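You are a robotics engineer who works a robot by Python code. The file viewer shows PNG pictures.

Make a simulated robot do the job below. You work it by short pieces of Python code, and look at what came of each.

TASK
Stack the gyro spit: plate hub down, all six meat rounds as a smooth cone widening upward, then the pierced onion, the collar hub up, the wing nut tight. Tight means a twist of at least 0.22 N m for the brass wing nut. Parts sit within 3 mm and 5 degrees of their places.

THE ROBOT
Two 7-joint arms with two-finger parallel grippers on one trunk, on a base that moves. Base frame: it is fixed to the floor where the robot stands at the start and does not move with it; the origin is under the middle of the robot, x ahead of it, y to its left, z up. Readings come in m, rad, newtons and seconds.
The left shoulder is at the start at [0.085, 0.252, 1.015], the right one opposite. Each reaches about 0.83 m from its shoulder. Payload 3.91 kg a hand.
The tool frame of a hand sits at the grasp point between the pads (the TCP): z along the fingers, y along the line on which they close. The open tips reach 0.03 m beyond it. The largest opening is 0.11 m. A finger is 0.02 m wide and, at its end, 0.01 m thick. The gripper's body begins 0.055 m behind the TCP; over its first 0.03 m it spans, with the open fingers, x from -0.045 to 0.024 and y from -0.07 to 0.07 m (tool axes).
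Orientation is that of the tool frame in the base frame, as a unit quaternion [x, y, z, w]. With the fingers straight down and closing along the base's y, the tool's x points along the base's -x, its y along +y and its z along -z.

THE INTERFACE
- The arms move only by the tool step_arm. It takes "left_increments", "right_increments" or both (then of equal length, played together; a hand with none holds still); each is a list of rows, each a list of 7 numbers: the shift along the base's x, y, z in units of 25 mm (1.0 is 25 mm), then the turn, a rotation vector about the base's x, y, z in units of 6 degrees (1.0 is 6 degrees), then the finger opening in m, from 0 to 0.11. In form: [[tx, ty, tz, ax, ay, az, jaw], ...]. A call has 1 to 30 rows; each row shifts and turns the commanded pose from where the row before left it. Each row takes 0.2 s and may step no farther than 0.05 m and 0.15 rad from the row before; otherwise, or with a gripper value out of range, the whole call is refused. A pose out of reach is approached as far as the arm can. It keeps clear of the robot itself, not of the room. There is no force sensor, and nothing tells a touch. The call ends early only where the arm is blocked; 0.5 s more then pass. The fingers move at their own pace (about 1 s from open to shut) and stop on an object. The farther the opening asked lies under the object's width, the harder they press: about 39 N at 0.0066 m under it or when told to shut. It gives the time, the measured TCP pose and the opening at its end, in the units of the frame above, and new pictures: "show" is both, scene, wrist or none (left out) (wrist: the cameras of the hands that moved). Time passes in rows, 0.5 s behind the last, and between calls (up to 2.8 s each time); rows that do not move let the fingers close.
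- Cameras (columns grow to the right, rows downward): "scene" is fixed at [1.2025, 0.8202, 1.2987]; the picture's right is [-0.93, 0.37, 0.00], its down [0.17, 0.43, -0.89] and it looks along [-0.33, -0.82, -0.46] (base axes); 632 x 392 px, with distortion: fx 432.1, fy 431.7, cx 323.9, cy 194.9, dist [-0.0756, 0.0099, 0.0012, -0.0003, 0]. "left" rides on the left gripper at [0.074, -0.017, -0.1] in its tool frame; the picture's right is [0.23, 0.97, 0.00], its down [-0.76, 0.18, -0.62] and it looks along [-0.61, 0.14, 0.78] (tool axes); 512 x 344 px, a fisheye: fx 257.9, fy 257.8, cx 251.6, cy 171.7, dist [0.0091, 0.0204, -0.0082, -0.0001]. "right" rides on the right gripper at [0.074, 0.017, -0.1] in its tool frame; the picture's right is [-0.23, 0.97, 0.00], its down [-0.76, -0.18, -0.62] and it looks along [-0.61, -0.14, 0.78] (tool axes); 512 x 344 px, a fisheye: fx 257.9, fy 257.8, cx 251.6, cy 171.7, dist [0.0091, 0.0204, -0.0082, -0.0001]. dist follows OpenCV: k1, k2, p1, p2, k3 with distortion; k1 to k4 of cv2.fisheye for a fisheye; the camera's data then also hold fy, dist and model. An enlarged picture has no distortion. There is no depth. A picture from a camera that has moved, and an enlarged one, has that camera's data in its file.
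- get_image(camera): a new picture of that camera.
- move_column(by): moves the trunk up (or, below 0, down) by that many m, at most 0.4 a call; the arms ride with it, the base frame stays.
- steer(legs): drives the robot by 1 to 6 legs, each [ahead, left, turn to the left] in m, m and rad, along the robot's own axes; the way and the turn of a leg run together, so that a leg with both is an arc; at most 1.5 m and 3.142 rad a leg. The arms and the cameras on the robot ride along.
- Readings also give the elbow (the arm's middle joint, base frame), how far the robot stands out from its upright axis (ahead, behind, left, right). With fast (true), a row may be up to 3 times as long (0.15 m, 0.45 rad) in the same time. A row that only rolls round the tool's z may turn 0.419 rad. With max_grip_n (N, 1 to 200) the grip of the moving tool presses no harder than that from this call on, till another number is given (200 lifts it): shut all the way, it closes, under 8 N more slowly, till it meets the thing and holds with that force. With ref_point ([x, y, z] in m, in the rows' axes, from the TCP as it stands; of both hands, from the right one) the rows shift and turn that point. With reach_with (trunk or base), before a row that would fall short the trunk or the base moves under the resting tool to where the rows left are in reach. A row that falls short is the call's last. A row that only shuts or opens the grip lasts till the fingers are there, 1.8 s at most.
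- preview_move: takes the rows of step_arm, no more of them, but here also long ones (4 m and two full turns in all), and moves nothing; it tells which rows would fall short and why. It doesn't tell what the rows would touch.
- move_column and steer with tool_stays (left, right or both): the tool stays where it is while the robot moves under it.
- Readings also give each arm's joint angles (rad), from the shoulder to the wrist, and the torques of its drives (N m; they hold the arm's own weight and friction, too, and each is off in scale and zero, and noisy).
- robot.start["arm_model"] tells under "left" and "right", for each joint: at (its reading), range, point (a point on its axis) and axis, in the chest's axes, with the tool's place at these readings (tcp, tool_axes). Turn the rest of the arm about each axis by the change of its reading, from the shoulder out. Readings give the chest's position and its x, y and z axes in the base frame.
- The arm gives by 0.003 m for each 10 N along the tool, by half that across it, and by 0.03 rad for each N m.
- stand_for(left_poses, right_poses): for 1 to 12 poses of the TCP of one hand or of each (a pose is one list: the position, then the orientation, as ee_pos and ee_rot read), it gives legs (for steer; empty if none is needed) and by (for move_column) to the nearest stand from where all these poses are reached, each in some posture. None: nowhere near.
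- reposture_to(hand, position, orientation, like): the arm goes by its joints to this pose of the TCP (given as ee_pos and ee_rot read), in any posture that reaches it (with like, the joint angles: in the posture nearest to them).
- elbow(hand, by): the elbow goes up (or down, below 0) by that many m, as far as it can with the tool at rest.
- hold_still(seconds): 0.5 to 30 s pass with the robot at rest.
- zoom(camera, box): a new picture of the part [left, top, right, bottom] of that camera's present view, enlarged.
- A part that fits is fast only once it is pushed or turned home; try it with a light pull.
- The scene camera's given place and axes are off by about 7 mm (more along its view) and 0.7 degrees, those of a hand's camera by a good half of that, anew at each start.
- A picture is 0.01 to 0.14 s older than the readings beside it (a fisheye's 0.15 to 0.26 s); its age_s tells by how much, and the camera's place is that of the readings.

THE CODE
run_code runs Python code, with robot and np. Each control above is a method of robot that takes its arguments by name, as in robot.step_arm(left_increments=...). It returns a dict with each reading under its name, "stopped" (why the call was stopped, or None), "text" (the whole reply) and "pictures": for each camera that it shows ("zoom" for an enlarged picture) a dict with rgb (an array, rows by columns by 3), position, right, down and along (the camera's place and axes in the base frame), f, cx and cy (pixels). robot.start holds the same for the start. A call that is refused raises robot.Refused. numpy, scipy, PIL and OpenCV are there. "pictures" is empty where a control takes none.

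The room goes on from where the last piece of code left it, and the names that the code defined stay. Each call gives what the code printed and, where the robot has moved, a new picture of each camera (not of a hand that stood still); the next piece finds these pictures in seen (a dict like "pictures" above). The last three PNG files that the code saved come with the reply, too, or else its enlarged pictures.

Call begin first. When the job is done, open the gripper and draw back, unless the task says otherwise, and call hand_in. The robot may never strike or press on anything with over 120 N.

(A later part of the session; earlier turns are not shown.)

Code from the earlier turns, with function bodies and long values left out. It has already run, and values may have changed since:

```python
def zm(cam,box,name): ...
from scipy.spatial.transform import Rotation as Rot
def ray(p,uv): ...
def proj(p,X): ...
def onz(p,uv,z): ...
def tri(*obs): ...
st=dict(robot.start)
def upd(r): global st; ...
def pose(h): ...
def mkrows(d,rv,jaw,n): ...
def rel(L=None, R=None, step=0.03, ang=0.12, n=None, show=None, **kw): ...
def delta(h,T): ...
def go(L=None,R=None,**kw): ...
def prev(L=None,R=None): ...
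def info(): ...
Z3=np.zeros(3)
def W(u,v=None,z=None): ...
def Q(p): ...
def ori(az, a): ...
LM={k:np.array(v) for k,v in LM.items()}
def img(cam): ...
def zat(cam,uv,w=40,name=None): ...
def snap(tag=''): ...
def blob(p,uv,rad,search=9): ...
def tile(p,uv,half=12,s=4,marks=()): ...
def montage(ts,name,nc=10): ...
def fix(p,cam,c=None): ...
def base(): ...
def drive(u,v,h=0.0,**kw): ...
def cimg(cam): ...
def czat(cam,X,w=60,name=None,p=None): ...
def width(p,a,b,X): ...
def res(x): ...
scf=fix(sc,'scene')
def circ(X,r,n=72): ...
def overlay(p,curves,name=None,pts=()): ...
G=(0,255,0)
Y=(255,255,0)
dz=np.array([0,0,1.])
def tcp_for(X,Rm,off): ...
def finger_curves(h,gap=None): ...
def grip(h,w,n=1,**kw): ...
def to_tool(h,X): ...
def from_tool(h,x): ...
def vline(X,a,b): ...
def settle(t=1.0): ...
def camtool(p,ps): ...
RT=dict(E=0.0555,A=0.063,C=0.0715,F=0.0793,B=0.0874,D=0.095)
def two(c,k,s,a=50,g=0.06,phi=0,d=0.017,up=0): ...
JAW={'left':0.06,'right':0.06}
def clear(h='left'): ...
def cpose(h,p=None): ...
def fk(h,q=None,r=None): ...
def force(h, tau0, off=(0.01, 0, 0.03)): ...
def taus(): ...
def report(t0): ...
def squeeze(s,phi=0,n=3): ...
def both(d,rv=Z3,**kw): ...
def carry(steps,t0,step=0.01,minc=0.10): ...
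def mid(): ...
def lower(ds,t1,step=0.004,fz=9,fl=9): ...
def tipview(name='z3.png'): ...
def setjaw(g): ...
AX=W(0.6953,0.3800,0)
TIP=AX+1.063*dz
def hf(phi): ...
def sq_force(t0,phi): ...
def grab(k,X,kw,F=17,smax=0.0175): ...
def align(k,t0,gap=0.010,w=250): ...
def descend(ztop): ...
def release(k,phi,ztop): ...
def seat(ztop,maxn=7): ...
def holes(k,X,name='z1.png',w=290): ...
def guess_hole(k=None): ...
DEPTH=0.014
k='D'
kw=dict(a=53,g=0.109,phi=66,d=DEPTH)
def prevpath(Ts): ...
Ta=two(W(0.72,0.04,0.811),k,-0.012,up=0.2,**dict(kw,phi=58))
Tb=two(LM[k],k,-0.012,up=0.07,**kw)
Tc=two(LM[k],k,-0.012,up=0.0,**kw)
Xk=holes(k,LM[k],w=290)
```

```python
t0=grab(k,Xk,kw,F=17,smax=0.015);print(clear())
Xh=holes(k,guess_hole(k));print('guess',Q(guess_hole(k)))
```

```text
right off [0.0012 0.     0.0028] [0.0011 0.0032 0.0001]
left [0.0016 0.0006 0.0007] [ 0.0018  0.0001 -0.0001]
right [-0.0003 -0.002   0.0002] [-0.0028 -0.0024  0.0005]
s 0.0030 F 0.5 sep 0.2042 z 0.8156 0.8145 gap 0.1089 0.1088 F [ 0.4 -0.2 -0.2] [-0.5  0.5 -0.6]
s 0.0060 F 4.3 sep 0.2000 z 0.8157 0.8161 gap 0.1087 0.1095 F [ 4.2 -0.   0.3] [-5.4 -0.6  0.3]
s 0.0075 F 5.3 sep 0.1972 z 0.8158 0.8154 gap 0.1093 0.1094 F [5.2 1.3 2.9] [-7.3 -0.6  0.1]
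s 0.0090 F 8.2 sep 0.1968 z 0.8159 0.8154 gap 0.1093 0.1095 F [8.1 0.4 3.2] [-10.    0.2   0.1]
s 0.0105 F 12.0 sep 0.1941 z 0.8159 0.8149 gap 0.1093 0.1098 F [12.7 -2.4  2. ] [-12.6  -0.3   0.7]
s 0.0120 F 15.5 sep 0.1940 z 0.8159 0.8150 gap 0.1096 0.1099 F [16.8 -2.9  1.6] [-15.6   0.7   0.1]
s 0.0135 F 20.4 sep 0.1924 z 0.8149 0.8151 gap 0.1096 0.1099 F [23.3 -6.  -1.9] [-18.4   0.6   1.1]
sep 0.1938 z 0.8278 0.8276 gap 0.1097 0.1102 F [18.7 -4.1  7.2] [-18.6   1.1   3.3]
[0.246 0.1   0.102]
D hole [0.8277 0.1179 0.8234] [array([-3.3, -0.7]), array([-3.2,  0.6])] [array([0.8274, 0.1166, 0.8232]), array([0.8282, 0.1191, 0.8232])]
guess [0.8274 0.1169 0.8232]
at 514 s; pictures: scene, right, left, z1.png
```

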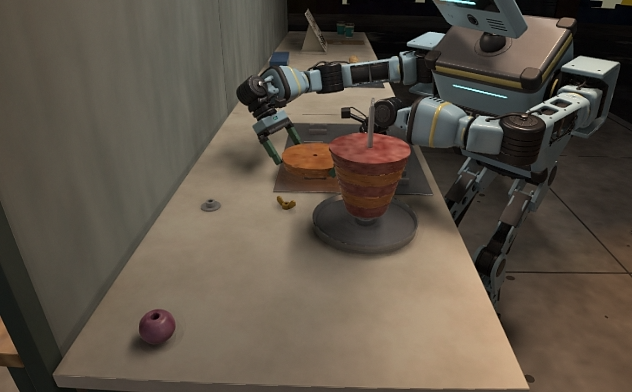

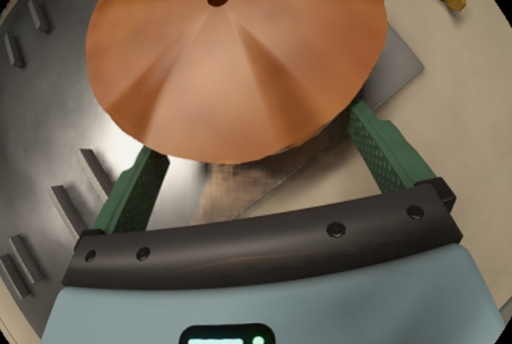

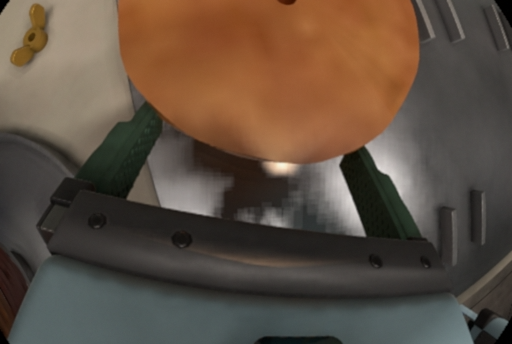

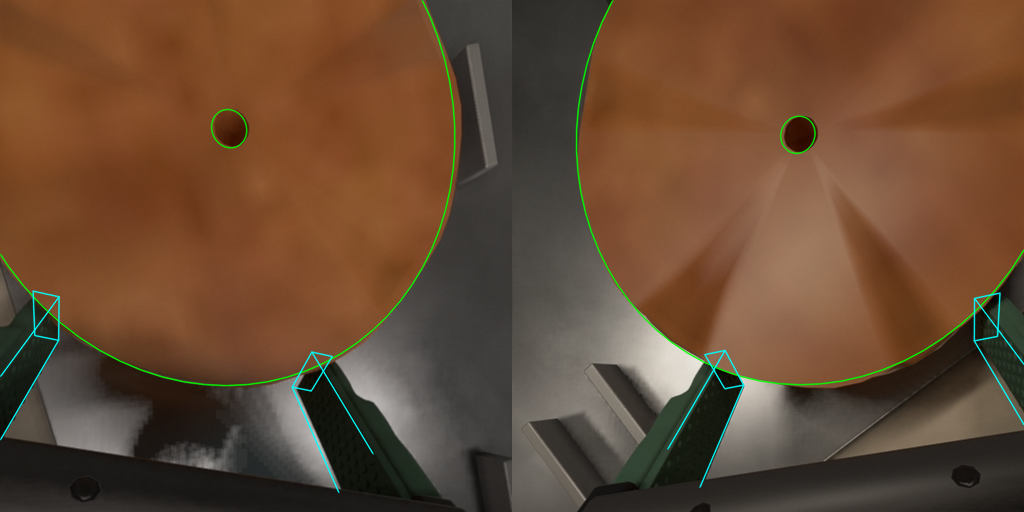

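```python
def rigid_rows(segs,sq=0.005,step=0.008,ang=0.02):
    # segs: (shift in counter axes, yaw in deg) about the round's centre
    pl_,pr_=pose('left')[0],pose('right')[0];h=(pr_-pl_)*[1,1,0];h/=np.linalg.norm(h)
    P={'left':pl_+h*sq,'right':pr_-h*sq};c=(P['left']+P['right'])/2
    rows={'left':[],'right':[]}
    for d,yaw in segs:
        d=W(d);yaw=np.radians(yaw);n=max(1,int(np.ceil(max(np.linalg.norm(d)/step,abs(yaw)/ang))))
        Rz=Rot.from_euler('z',yaw/n)
        for i in range(n):
            for s in rows:
                new=c+d/n+Rz.apply(P[s]-c);rows[s]+=mkrows(new-P[s],[0,0,yaw/n],JAW[s],1);P[s]=new
            c=c+d/n
    return rows
segs=[((0,0,0.04),0),((-0.04,-0.045,0.02),-7),((-0.045,-0.045,0.04),-8),((-0.02,-0.02,0.08),0),((-0.02,-0.02,0.07),0),((0,0,0.067),0)]
rw=rigid_rows(segs,step=0.03,ang=0.1);print(len(rw['left']))
print(robot.preview_move(left_increments=rw['left'],right_increments=rw['right'])['text'])
```

```text
17
left hand would fall short: row 16, 17 (row 16: the arm would meet the robot's body; short by 0.006 m and 0.0 rad; the last pose is in reach with the trunk moved by 0.05 m; with reach_with the robot looks for a place from which the rows are in reach)
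at 514 s; pictures: scene
```

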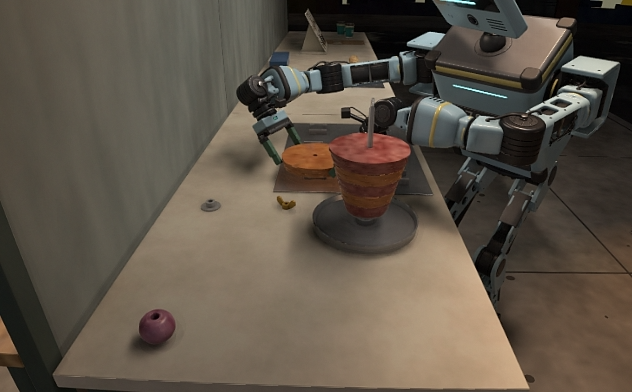

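```python
carry([(0,-0.01,0.045)],t0,minc=0.09)
b=base();drive(b[0]-0.05,b[1]-0.20,np.radians(45));report(t0);print(clear(),Q(guess_hole()))
segs=[((-0.055,0.035,0.04),-6),((-0.055,0.035,0.06),-5),((-0.055,0.035,0.08),-5),((-0.05,0.035,0.09),-5)]
rw=rigid_rows(segs,step=0.03,ang=0.1);print(len(rw['left']))
print(robot.preview_move(left_increments=rw['left'],right_increments=rw['right'])['text'])
```

```text
sep 0.1939 z 0.8735 0.8727 gap 0.1097 0.1102 F [19.3 -4.8  6.5] [-19.2   2.2   3.2]
  clear [0.246 0.124 0.119]
base [ 0.1896 -0.3141  0.786 ]
sep 0.1942 z 0.8735 0.8721 gap 0.1097 0.1102 F [19.7 -4.7  6.8] [-19.7   2.2   2.9]
[0.36  0.311 0.323] [ 0.7778 -0.0934  0.8683]
14
every row is in reach
at 523 s; pictures: scene, right, left
```

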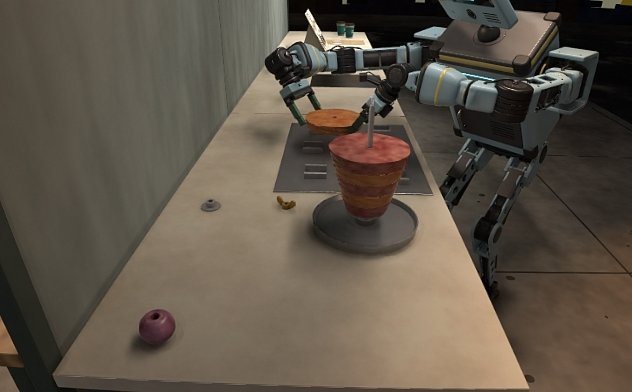

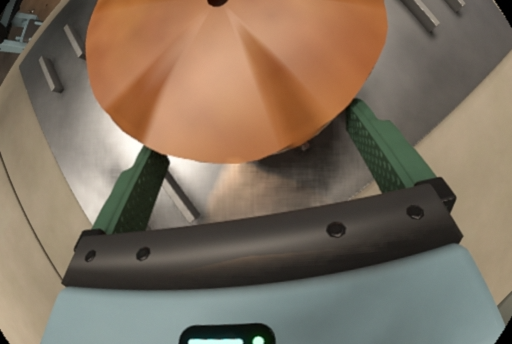

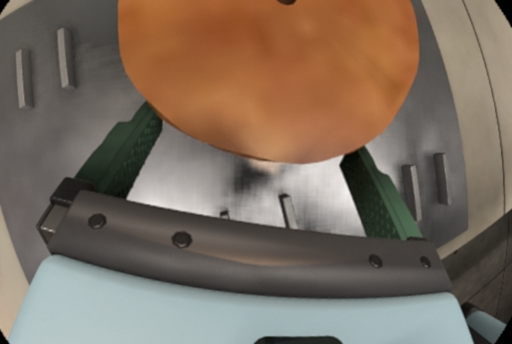

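```python
for sg in segs:
    rw=rigid_rows([sg],sq=0.006)
    r=upd(robot.step_arm(left_increments=rw['left'],right_increments=rw['right']));report(t0)
    if r['stopped']: break
settle(0.5)
Xh=holes(k,guess_hole(k));print('guess',Q(guess_hole(k)));info()
```

```text
sep 0.1942 z 0.9140 0.9129 gap 0.1096 0.1101 F [18.  -5.7  7.8] [-17.2   4.9   3.6]
sep 0.1937 z 0.9744 0.9722 gap 0.1096 0.1101 F [19.9 -7.2  7.1] [-17.8   7.4   3.9]
sep 0.1936 z 1.0552 1.0534 gap 0.1096 0.1101 F [18.7 -7.9  6.5] [-15.6   9.8   3.1]
sep 0.1937 z 1.1450 1.1421 gap 0.1097 0.1102 F [20.2 -9.5  3.7] [-14.9  11.9   4.4]
D hole [0.5635 0.0491 1.1404] [array([-1.9, -0.4]), array([-1.9,  0.4])] [array([0.5636, 0.0476, 1.139 ]), array([0.5632, 0.0502, 1.139 ])]
guess [0.5643 0.0487 1.139 ]
time 534.7
left_ee_pos [0.499, -0.0976, 1.1448]
left_ee_rot [0.782, -0.541, 0.255, 0.174]
left_finger_gap 0.1097
left_joint angles [2.45, 0.503, -1.058, 1.414, -1.089, 1.667, -0.421]
left_joint torques [23.82, -8.87, 11.31, 0.59, 0.46, -5.37, 0.08]
left_elbow [0.2522, 0.1338, 1.1076]
right_ee_pos [0.569, -0.2782, 1.142]
right_ee_rot [0.551, 0.776, 0.178, -0.251]
right_finger_gap 0.1102
right_joint angles [2.466, 0.562, -1.094, 1.438, -1.065, 1.656, -0.426]
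right_joint torques [19.76, -9.52, 8.87, 2.59, 2.84, -3.09, -0.69]
right_elbow [0.5293, -0.6123, 1.1065]
robot x, y, heading [0.0435, -0.3644, 0.362]
stands out [0.595, 0.319, 0.47, 0.487]
chest position [0.1047, -0.3393, 1.0234]
trunk travel left (down, up) [-0.273, 0.241]
at 535 s; pictures: scene, right, left, z1.png
```

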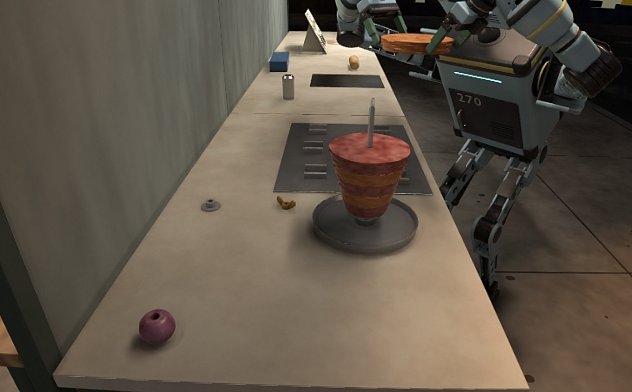

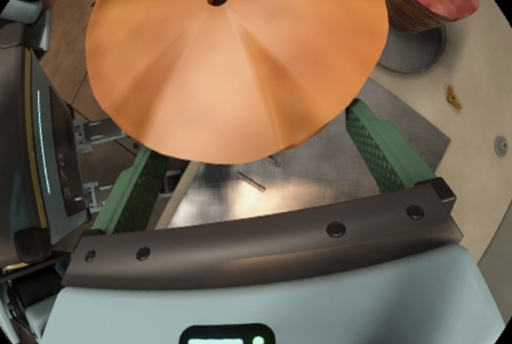

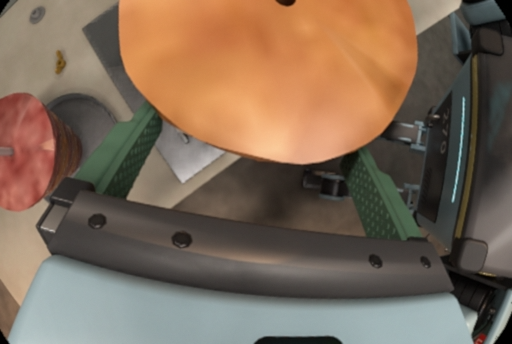

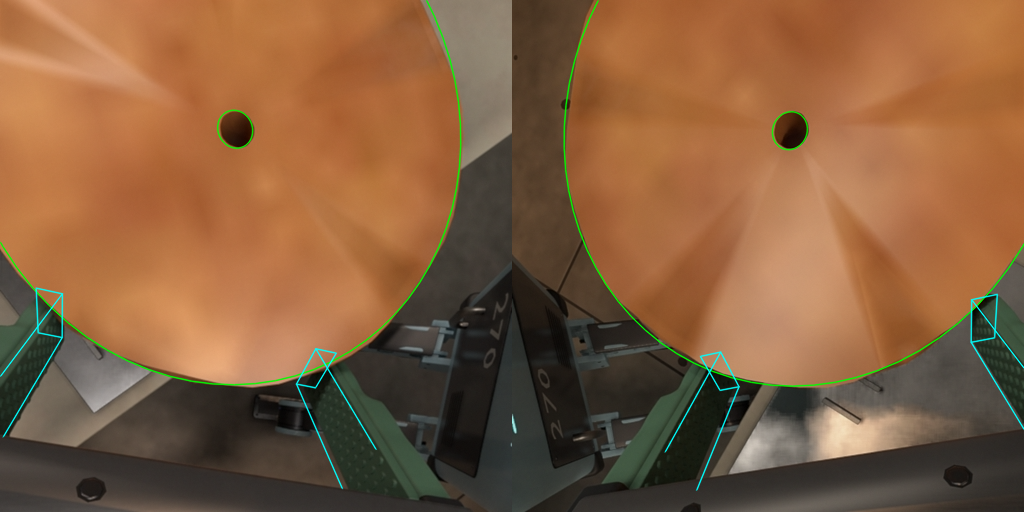

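```python
drive(0.10,-0.30,np.radians(45));drive(0.10,-0.30,0.0);report(t0)
drive(0.09,0.385);drive(0.16,0.385);report(t0)
Xh=align(k,t0,w=290)
b=czat('scene',TIP+0.02*dz,130,p=scf);overlay(b,[(circ(Xh,RT[k]),G),(circ(Xh-0.030*dz,RT[k]-0.008),Y)],'z2.png');info()
```

```text
base [ 0.0927 -0.2985  0.788 ]
base [ 0.1013 -0.3021  0.001 ]
sep 0.1935 z 1.1460 1.1433 gap 0.1097 0.1102 F [  7.4 -20.5   4.1] [-2.1 19.1  4.1]
base [0.0934 0.3793 0.    ]
base [0.1543 0.3835 0.006 ]
sep 0.1944 z 1.1445 1.1427 gap 0.1097 0.1102 F [  7.6 -21.    3.4] [-2.1 18.7  4.8]
D hole [0.6823 0.3796 1.1394] [array([-1.9, -0.4]), array([-1.9,  0.4])] [array([0.6816, 0.3799, 1.1399]), array([0.6831, 0.3791, 1.1399])]
sep 0.1939 z 1.1101 1.1072 gap 0.1097 0.1102 F [  7.4 -20.6   3.8] [-2.3 18.4  4.5]
D hole [0.695  0.3807 1.1037] [array([-1.8, -0.4]), array([-1.8,  0.4])] [array([0.6943, 0.381 , 1.1042]), array([0.6957, 0.3802, 1.1042])]
err [-0.0003  0.0007  0.0407] guess [-0.0011 -0.0009  0.0412]
time 575.3
left_ee_pos [0.8274, 0.1489, 1.1101]
left_ee_rot [-0.517, 0.798, -0.17, -0.258]
left_finger_gap 0.1097
left_joint angles [2.379, 0.522, -1.072, 1.454, -1.129, 1.623, -0.452]
left_joint torques [24.08, -9.42, 11.48, 1.06, 0.65, -5.29, 0.18]
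left_elbow [0.8077, 0.4969, 1.084]
right_ee_pos [0.7493, -0.0286, 1.1072]
right_ee_rot [0.806, 0.506, 0.26, -0.165]
right_finger_gap 0.1102
right_joint angles [2.393, 0.583, -1.107, 1.478, -1.105, 1.607, -0.456]
right_joint torques [20.29, -9.57, 9.26, 2.94, 2.78, -3.0, -0.6]
right_elbow [0.4715, -0.2398, 1.0888]
robot x, y, heading [0.2983, 0.2861, -0.418]
stands out [0.607, 0.319, 0.475, 0.492]
chest position [0.3648, 0.2608, 1.0242]
trunk travel left (down, up) [-0.272, 0.242]
at 575 s; pictures: scene, right, left, z1.png, z2.png
```

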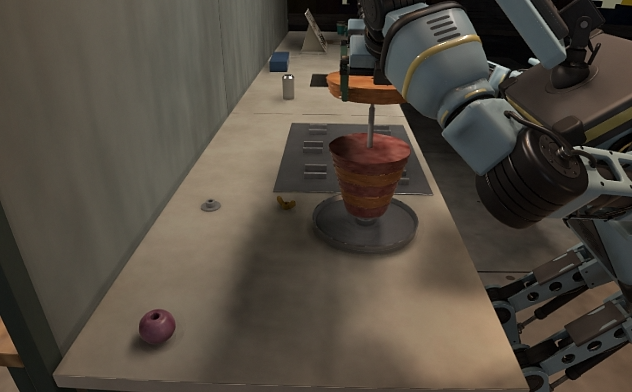

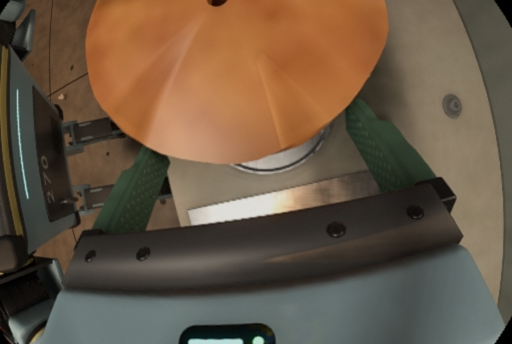

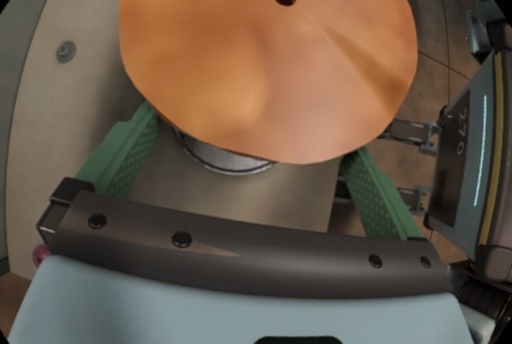

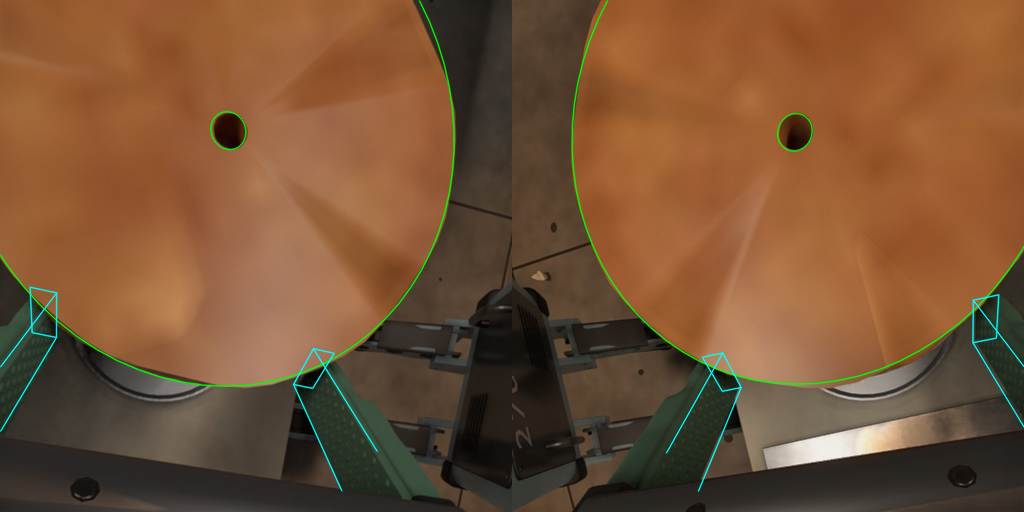

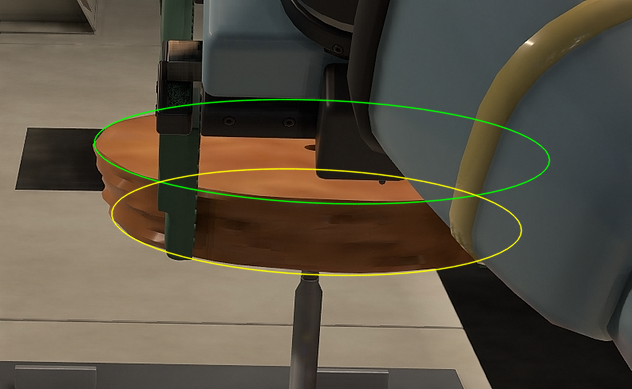

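```python
both(W(0.0004,0,0),n=1)
ok=descend(0.9865);print(ok)
```

```text
c [-0.0016 -0.0014  1.096 ] dz -0.0074 Fnet [-0.2  1.2  0.2] sep 0.1960 gap 0.1097 0.1102
c [-0.0017 -0.0004  1.0887] dz -0.0073 Fnet [-0.2 -0.8  0.4] sep 0.1949 gap 0.1097 0.1102
c [-0.0016 -0.0004  1.0794] dz -0.0093 Fnet [-0.1  1.2  1.4] sep 0.1951 gap 0.1097 0.1102
c [-0.0015 -0.0002  1.0713] dz -0.0081 Fnet [ 0.4  0.3 -0.6] sep 0.1938 gap 0.1097 0.1102
c [-0.0008 -0.0003  1.0633] dz -0.0081 Fnet [-0.1 -1.2 -1.1] sep 0.1948 gap 0.1097 0.1102
c [-0.0008  0.0002  1.0551] dz -0.0082 Fnet [0.6 0.6 1.1] sep 0.1939 gap 0.1097 0.1102
c [-0.0013 -0.0001  1.0347] dz -0.0204 Fnet [-1.2 -1.9 -0.5] sep 0.1939 gap 0.1097 0.1102
c [-0.0017  0.0003  1.0139] dz -0.0208 Fnet [-0.4  1.1  0.7] sep 0.1942 gap 0.1097 0.1102
c [-0.0015  0.0004  0.9924] dz -0.0215 Fnet [-0.4  1.2 -0.7] sep 0.1945 gap 0.1097 0.1102
0.9901 [ 0.  -0.4  0.8]
0.9886 [ 0.1 -1.3  0.1]
0.9882 [ 0.4  0.4 -2.7]
0.9872 [-0.3  0.3 -8.3]
True
at 587 s; pictures: scene, right, left, z1.png
```

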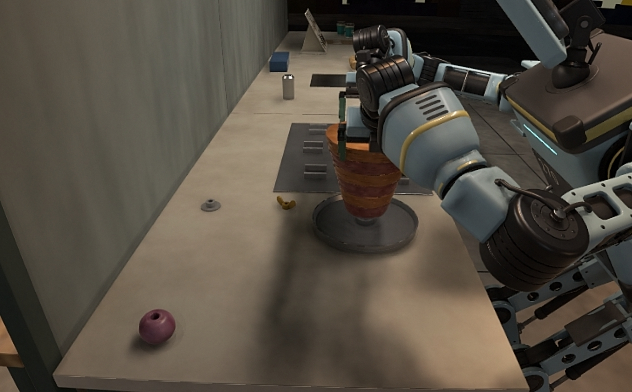

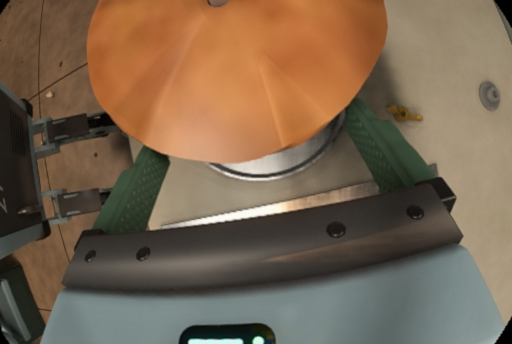

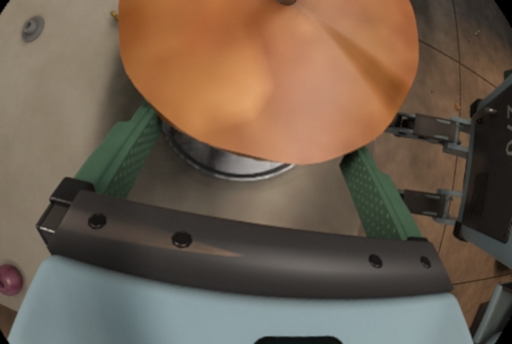

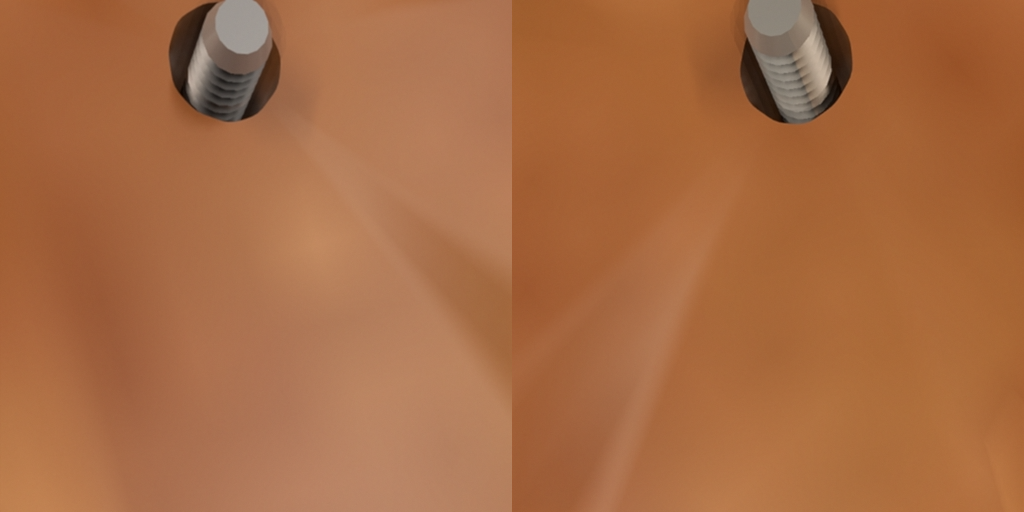

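```python
release('D',0,0.9865)
b=czat('scene',AX+0.91*dz,230,p=scf,name='z2.png')
go((W(0.58,0.62,1.15),ori(0,45)),(W(0.50,0.15,1.16),ori(70,50)))
drive(0.16,0.56);drive(0.235,0.56)
JAW['left']=0.09
Ro=ori(-5,45)
Oc=LM['onion']-0.022*dz
T=(tcp_for(Oc+0.09*dz,Ro,[0,0,0.018])+W(-0.02,0,0),Ro);print(prev(T));go(T);settle(0.5);print(clear(),clear('right'))
oa=czat('left',Oc,120,name='z1.png');ob=czat('scene',Oc,70,p=scf,name='z3.png')
```

```text
base [0.1596 0.5617 0.    ]
base [ 0.2354  0.5627 -0.002 ]
every row is in reach
[0.45  0.328 0.328] [0.279 0.318 0.224]
at 605 s; pictures: scene, right, left, z2.png, z1.png, z3.png
```

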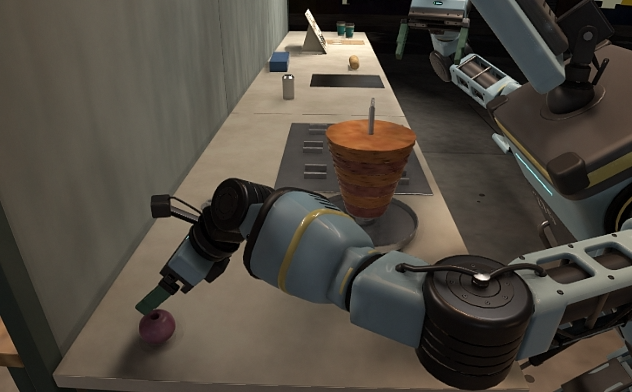

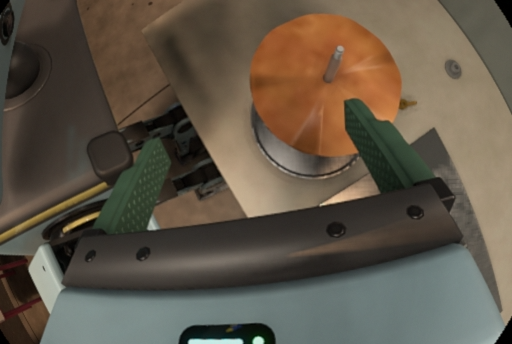

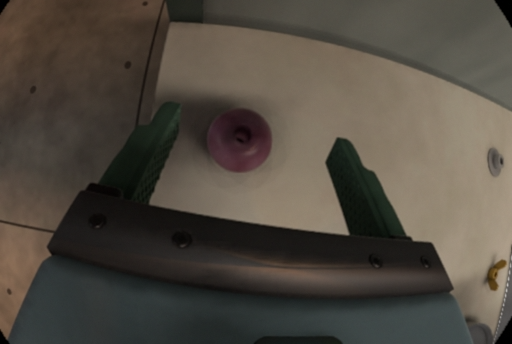

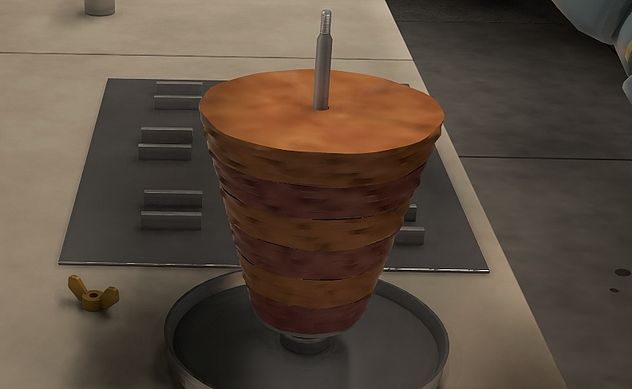

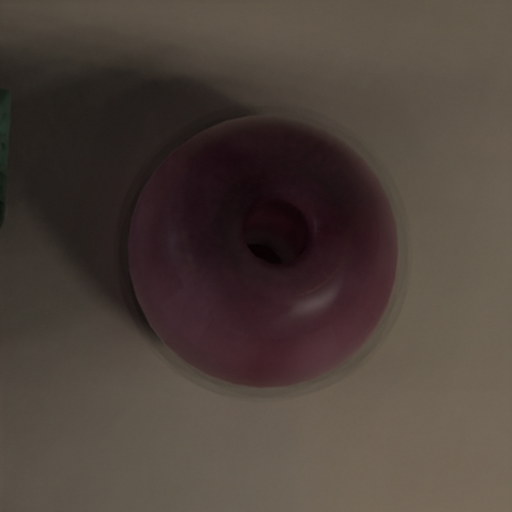

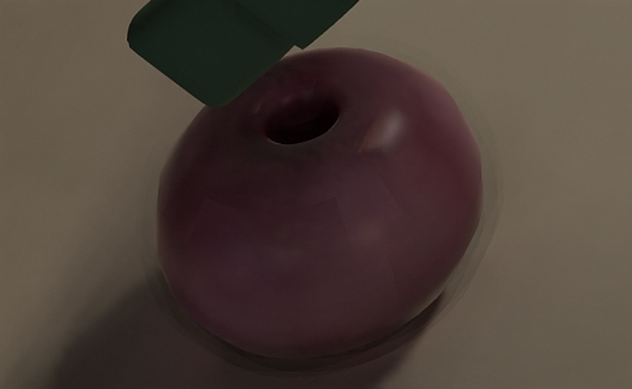

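```python
ot,e=tri((oa,(277,232)),(ob,(303,119)));print(Q(ot),e)
oc,e=tri((oa,(263,251)),(ob,(320,202)));print(Q(oc),e)
print('dia',width(oa,(129,251),(398,251),oc),'hole',width(oa,(245,232),(309,232),ot))
print(Q(onz(oa,(263,251),0.780)),Q(onz(oa,(277,232),0.802)))
Oc=onz(oa,(263,251),0.780)
Pg=tcp_for(Oc+0.002*dz,Ro,[0,0,0.018])
go((Pg+0.04*dz,Ro),step=0.015);go((Pg,Ro),step=0.006);settle(0.5)
print(Q(pose('left')[0]-Pg),to_tool('left',Oc))
oa=czat('left',Oc,200);overlay(oa,[(circ(Oc,0.0285),G),(circ(Oc+0.022*dz,0.0067),G)]+finger_curves('left'),'z1.png')
ob=czat('scene',Oc,100,p=scf);overlay(ob,finger_curves('left'),'z3.png')
```

```text
[1.0474 0.7469 0.7979] [array([1. , 4.6]), array([-5.4,  0.2])]
[1.0479 0.7473 0.7774] [array([1.3, 5.3]), array([-6.8,  0.5])]
dia 0.05812113627090058 hole 0.012715438455998922
[1.0484 0.748  0.78  ] [1.0473 0.7476 0.802 ]
[ 0.0014  0.0013 -0.0005] [-0.002   0.0014  0.0181]
at 609 s; pictures: scene, left, z1.png, z3.png
```

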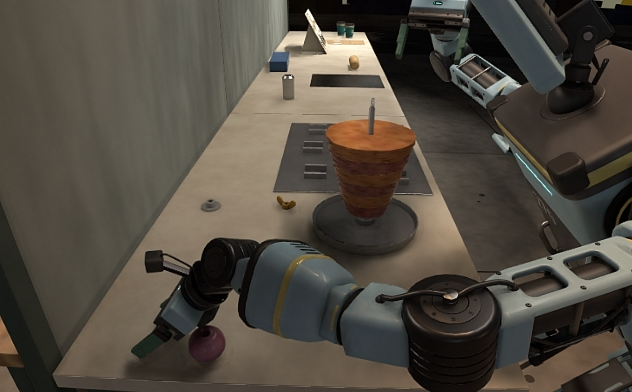

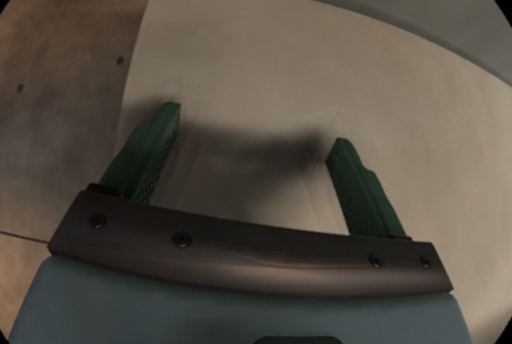

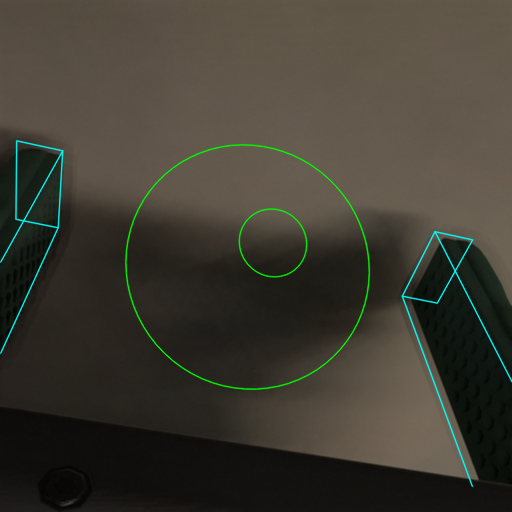

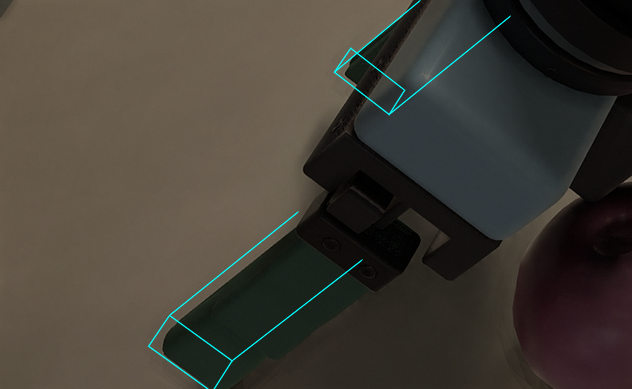

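```python
a=fix(zat('scene',(195,335),110,'z1.png'),'scene')
print(Q(onz(scf,(207,345),0.78)));info()
settle(1.5)
b=fix(zat('scene',(195,335),110,'z2.png'),'scene')
```

```text
[0.9532 0.7817 0.78  ]
time 608.7
left_ee_pos [1.254, 0.2572, 0.7942]
left_ee_rot [0.894, -0.232, 0.372, 0.097]
left_finger_gap 0.0895
left_joint angles [2.025, 0.405, -1.541, 1.021, -2.194, 0.822, 0.766]
left_joint torques [27.92, -0.96, 10.05, 1.23, -0.19, -0.81, -0.01]
left_elbow [0.9548, 0.5722, 0.9629]
right_ee_pos [0.6601, 0.0525, 1.1588]
right_ee_rot [0.865, 0.365, 0.317, -0.132]
right_finger_gap 0.1093
right_joint angles [2.529, 1.18, -0.871, 2.077, -0.815, 1.614, 0.033]
right_joint torques [8.68, -3.7, 4.47, -3.54, -0.06, -0.77, -0.11]
right_elbow [0.4199, -0.1791, 1.0801]
robot x, y, heading [0.4464, 0.4159, -0.426]
stands out [0.832, 0.319, 0.423, 0.628]
chest position [0.5092, 0.3848, 1.0234]
trunk travel left (down, up) [-0.273, 0.241]
at 610 s; pictures: scene, z1.png, z2.png
```

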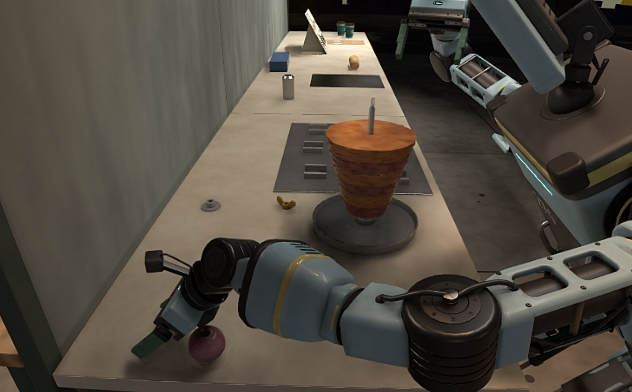

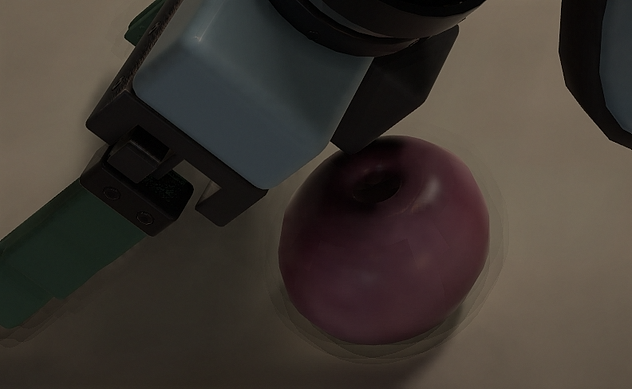

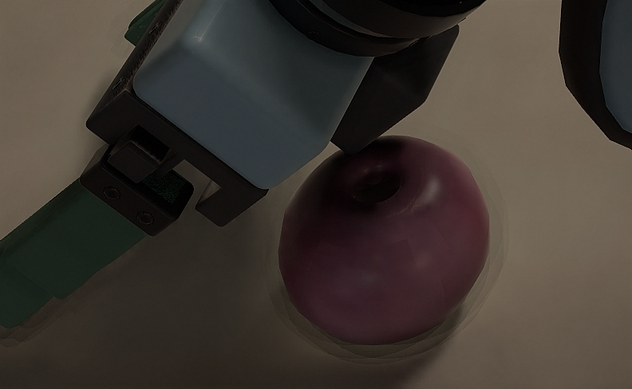

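```python
rel((0.09*dz,Z3),step=0.01)
Oc=onz(scf,(207,345),0.78)
T=(tcp_for(Oc+0.09*dz,Ro,[0,0,0.018])+W(-0.02,0,0),Ro);go(T,step=0.02);settle(0.5)
oa=czat('left',Oc,120,name='z1.png');ob=czat('scene',Oc,70,p=scf,name='z3.png');print(Q(Oc))
```

```text
[0.9532 0.7817 0.78  ]
at 615 s; pictures: scene, left, z1.png, z3.png
```

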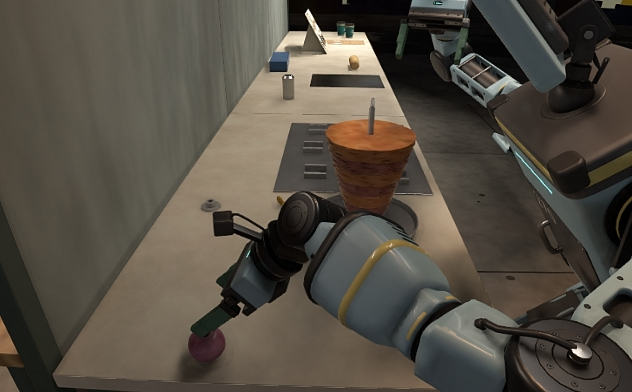

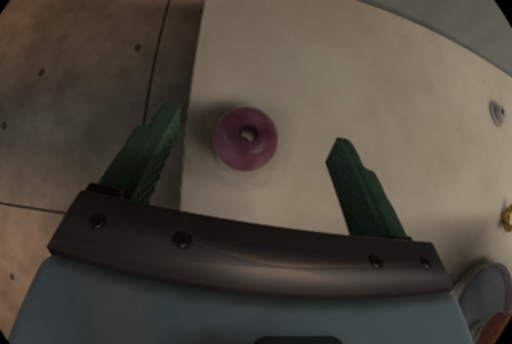

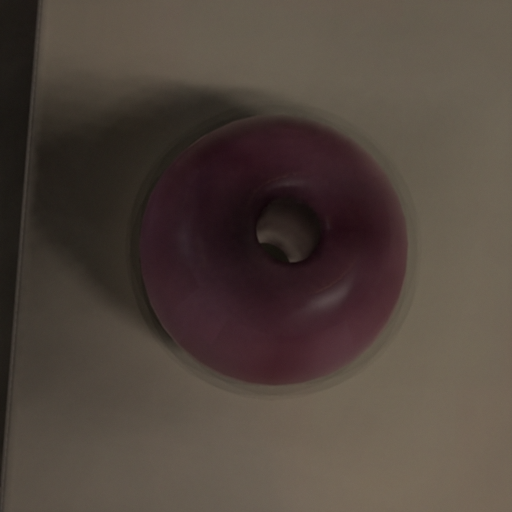

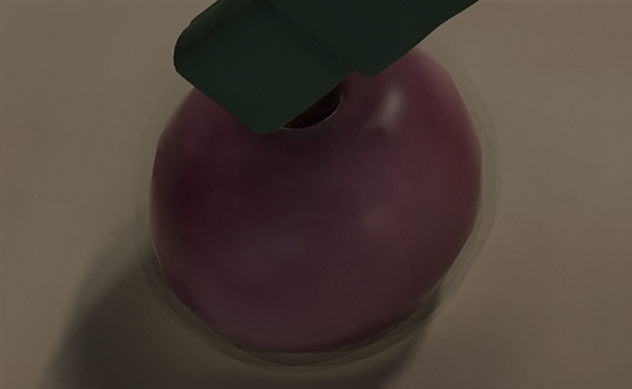

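```python
Oc=onz(oa,(274,250),0.779);print(Q(Oc),Q(onz(oa,(289,231),0.800)))
Pg=tcp_for(Oc+0.003*dz,Ro,[0,0,0.018])
go((Pg+0.04*dz,Ro),step=0.015);settle(0.5)
p=cimg('left');uv=proj(p,Oc+W(0,0.018,0.012));c=p['rgb'][int(uv[1]),int(uv[0])].astype(float);print(c)
if c[0]>1.5*c[1]:
    go((Pg,Ro),step=0.006);settle(0.5)
print(Q(pose('left')[0]-Pg),to_tool('left',Oc))
oa=czat('left',Oc,200);overlay(oa,[(circ(Oc,0.029),G),(circ(Oc+0.021*dz,0.0067),G)]+finger_curves('left'),'z1.png')
```

```text
[0.9565 0.7781 0.779 ] [0.9556 0.778  0.8   ]
[47. 28. 33.]
[-0.0007  0.0025 -0.0004] [-0.0011  0.0024  0.0205]
at 619 s; pictures: scene, left, z1.png
```

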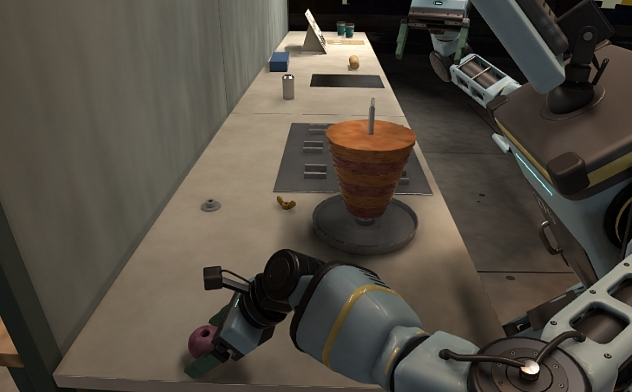

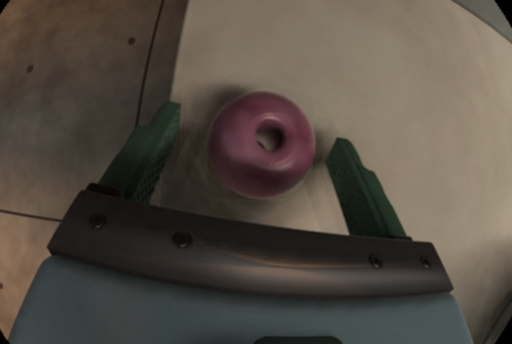

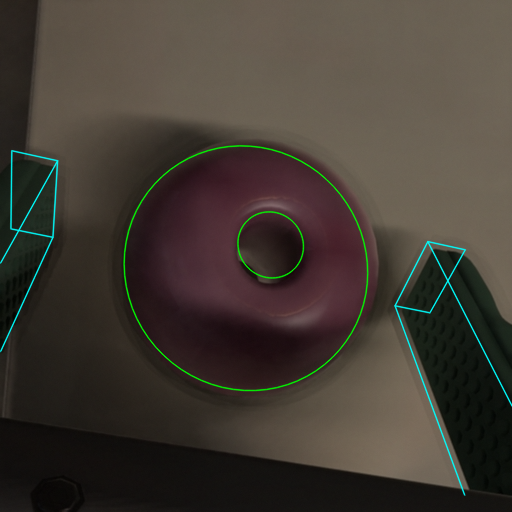

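```python
rel((Ro[:,1]*0.0028+W(0.0015,0,0),Z3),n=2)
grip('left',0.068,3)
grip('left',0.0,4,max_grip_n=16);print(st['left_finger_gap']);settle(0.5)
off_on=to_tool('left',Oc);off_on[1]=0;print(off_on)
rel((0.06*dz,Z3),step=0.008);settle(0.5);print(st['left_finger_gap'])
X=from_tool('left',off_on)
oa=czat('left',X,150);overlay(oa,[(circ(X,0.029),G),(circ(X+0.021*dz,0.0067),G),(circ(X-0.021*dz,0.0067),Y)],'z1.png')
ob=czat('scene',X,80,p=scf);overlay(ob,[(circ(X,0.029),G),(circ(X+0.021*dz,0.0067),G)],'z3.png')
```

```text
0.0566
[-0.0025  0.      0.0194]
0.0566
at 625 s; pictures: scene, left, z1.png, z3.png
```

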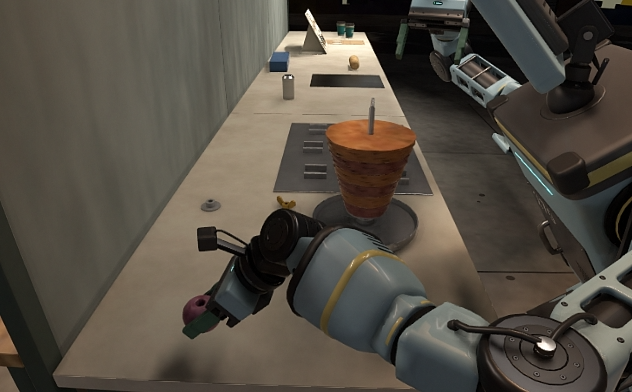

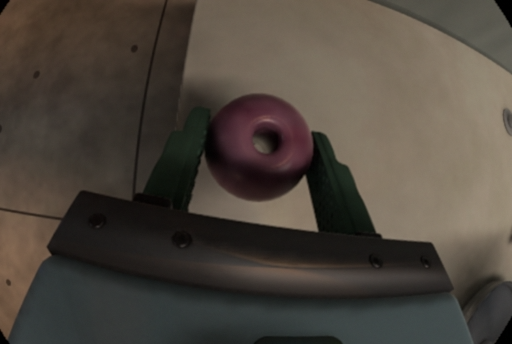

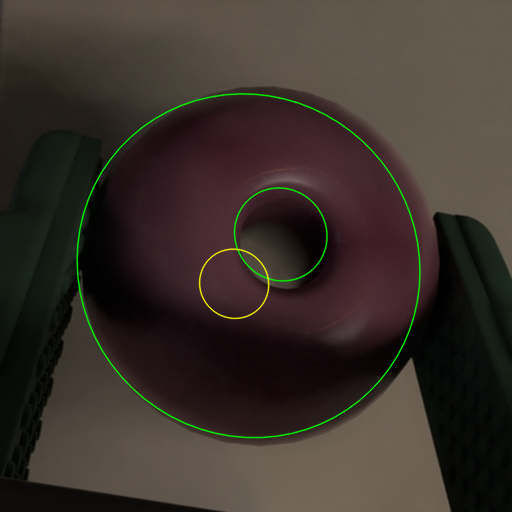

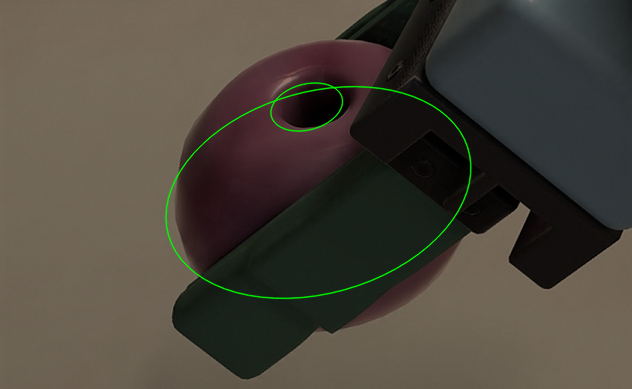

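```python
go((tcp_for(W(0.78,0.72,1.12),ori(-15,45),off_on),ori(-15,45)),step=0.025)
drive(0.16,0.56);drive(0.16,0.385)
TRv=(W(0.60,0.15,1.05),ori(62,-3));print(prev(None,TRv));go(None,TRv)
Ro2=ori(-25,45)
T=(tcp_for(TIP+0.055*dz,Ro2,off_on),Ro2);print(prev(T));go(T,step=0.02)
go((tcp_for(TIP+0.032*dz,Ro2,off_on),Ro2),step=0.008);settle(1.0)
X=from_tool('left',off_on);print(Q(X-TIP))
cv=[(circ(X,0.029),G),(circ(X+0.021*dz,0.0067),G),(circ(TIP,0.003),Y),(vline(TIP,0.07,-0.05),Y)]
oa=czat('left',X,130);overlay(oa,cv,'z1.png')
ob=czat('scene',X-0.015*dz,75,p=scf);overlay(ob,cv,'z2.png')
oc=czat('right',X-0.015*dz,90);overlay(oc,cv,'z3.png')
```

```text
base [0.1618 0.5599 0.005 ]
base [ 0.1595  0.38   -0.001 ]
every row is in reach
left hand would fall short: row 9, 10 (row 9: the arm would meet the robot's body; short by 0.014 m and 0.017 rad; the last pose is in reach with the trunk moved by 0.05 m; with reach_with the robot looks for a place from which the rows are in reach)
left off [-0.0141 -0.0278  0.0005] [-0.001   0.0045 -0.0306]
[-0.0007 -0.0007  0.0327]
at 638 s; pictures: scene, right, left, z1.png, z2.png, z3.png
```

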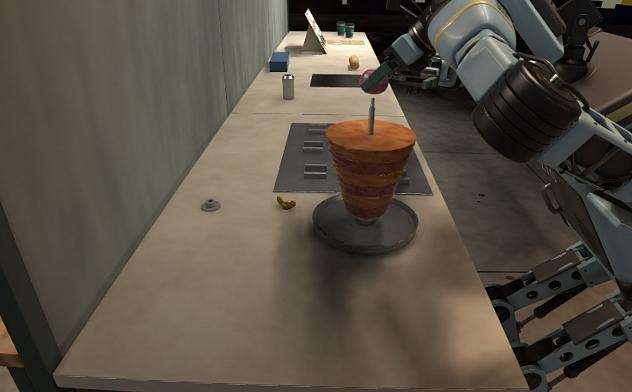

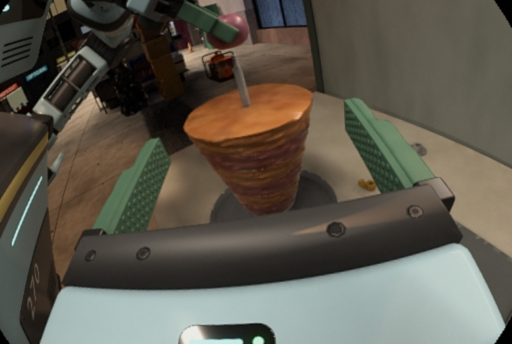

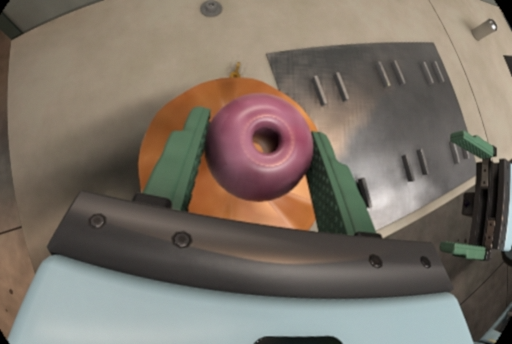

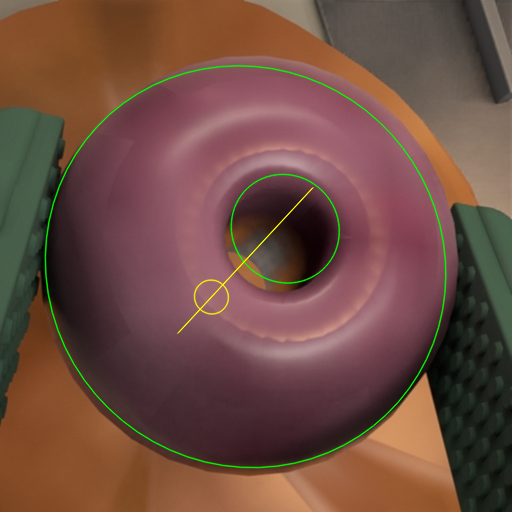

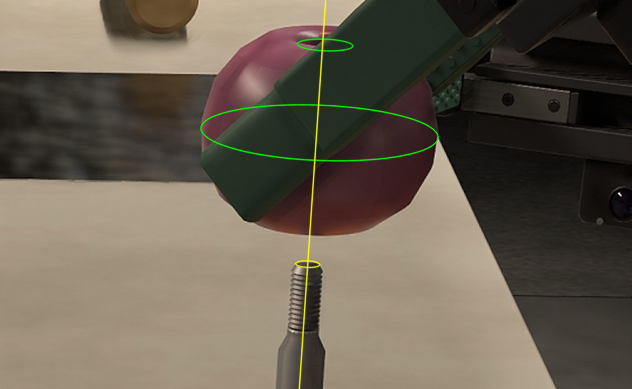

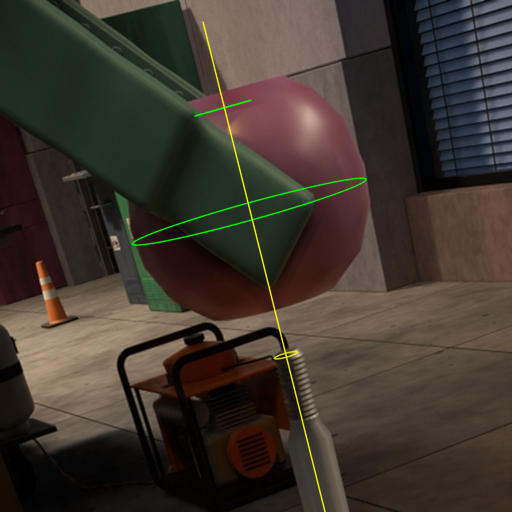

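```python
rel((W(0.001,0.0003,0),Z3),n=1)
def lower1(h,ds,off,step=0.004,fz=5):
    for d in ds:
        t1=taus()[h];z0=pose(h)[0][2]
        r=rel(**{('L' if h=='left' else 'R'):(-d*dz,Z3)},step=step)
        F=force(h,t1,off);print(Q(from_tool(h,off)-AX),'dz %.4f'%(pose(h)[0][2]-z0),np.round(F,1),st[h+'_finger_gap'])
        if r['stopped'] or F[2]<-fz: print('contact');return False
    return True
ok=lower1('left',[0.008]*9+[0.006],off_on)
settle(0.5)
X=from_tool('left',off_on)
ob=czat('scene',X,85,p=scf,name='z2.png');oc=czat('right',X,100,name='z3.png');oa=czat('left',X,130,name='z1.png')
```

```text
[ 0.0016 -0.0007  1.0873] dz -0.0105 [0.1 0.2 0.4] 0.0566
[0.0011 0.0007 1.0803] dz -0.0070 [-0.6  0.1 -0.1] 0.0566
[0.0015 0.0013 1.0715] dz -0.0088 [-0.6  0.7  0.6] 0.0566
[ 0.0012 -0.0004  1.0623] dz -0.0092 [-0.2 -0.1  0.1] 0.0566
[0.0005 0.0004 1.0563] dz -0.0061 [ 0.6  0.1 -0.4] 0.0566
[0.0016 0.0002 1.0482] dz -0.0080 [-0.4  0.4  0.4] 0.0566
[ 0.0001 -0.0001  1.0399] dz -0.0083 [-0.1 -0.4  0.1] 0.0566
[-0.0004  0.0004  1.0316] dz -0.0083 [-0.3  0.7  0.5] 0.0566
[ 0.0013 -0.0002  1.0236] dz -0.0081 [ 0.3 -0.4 -0.4] 0.0566
[0.0018 0.0006 1.0184] dz -0.0052 [-0.  -0.2 -0.3] 0.0566
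at 647 s; pictures: scene, left, z2.png, z3.png, z1.png
```

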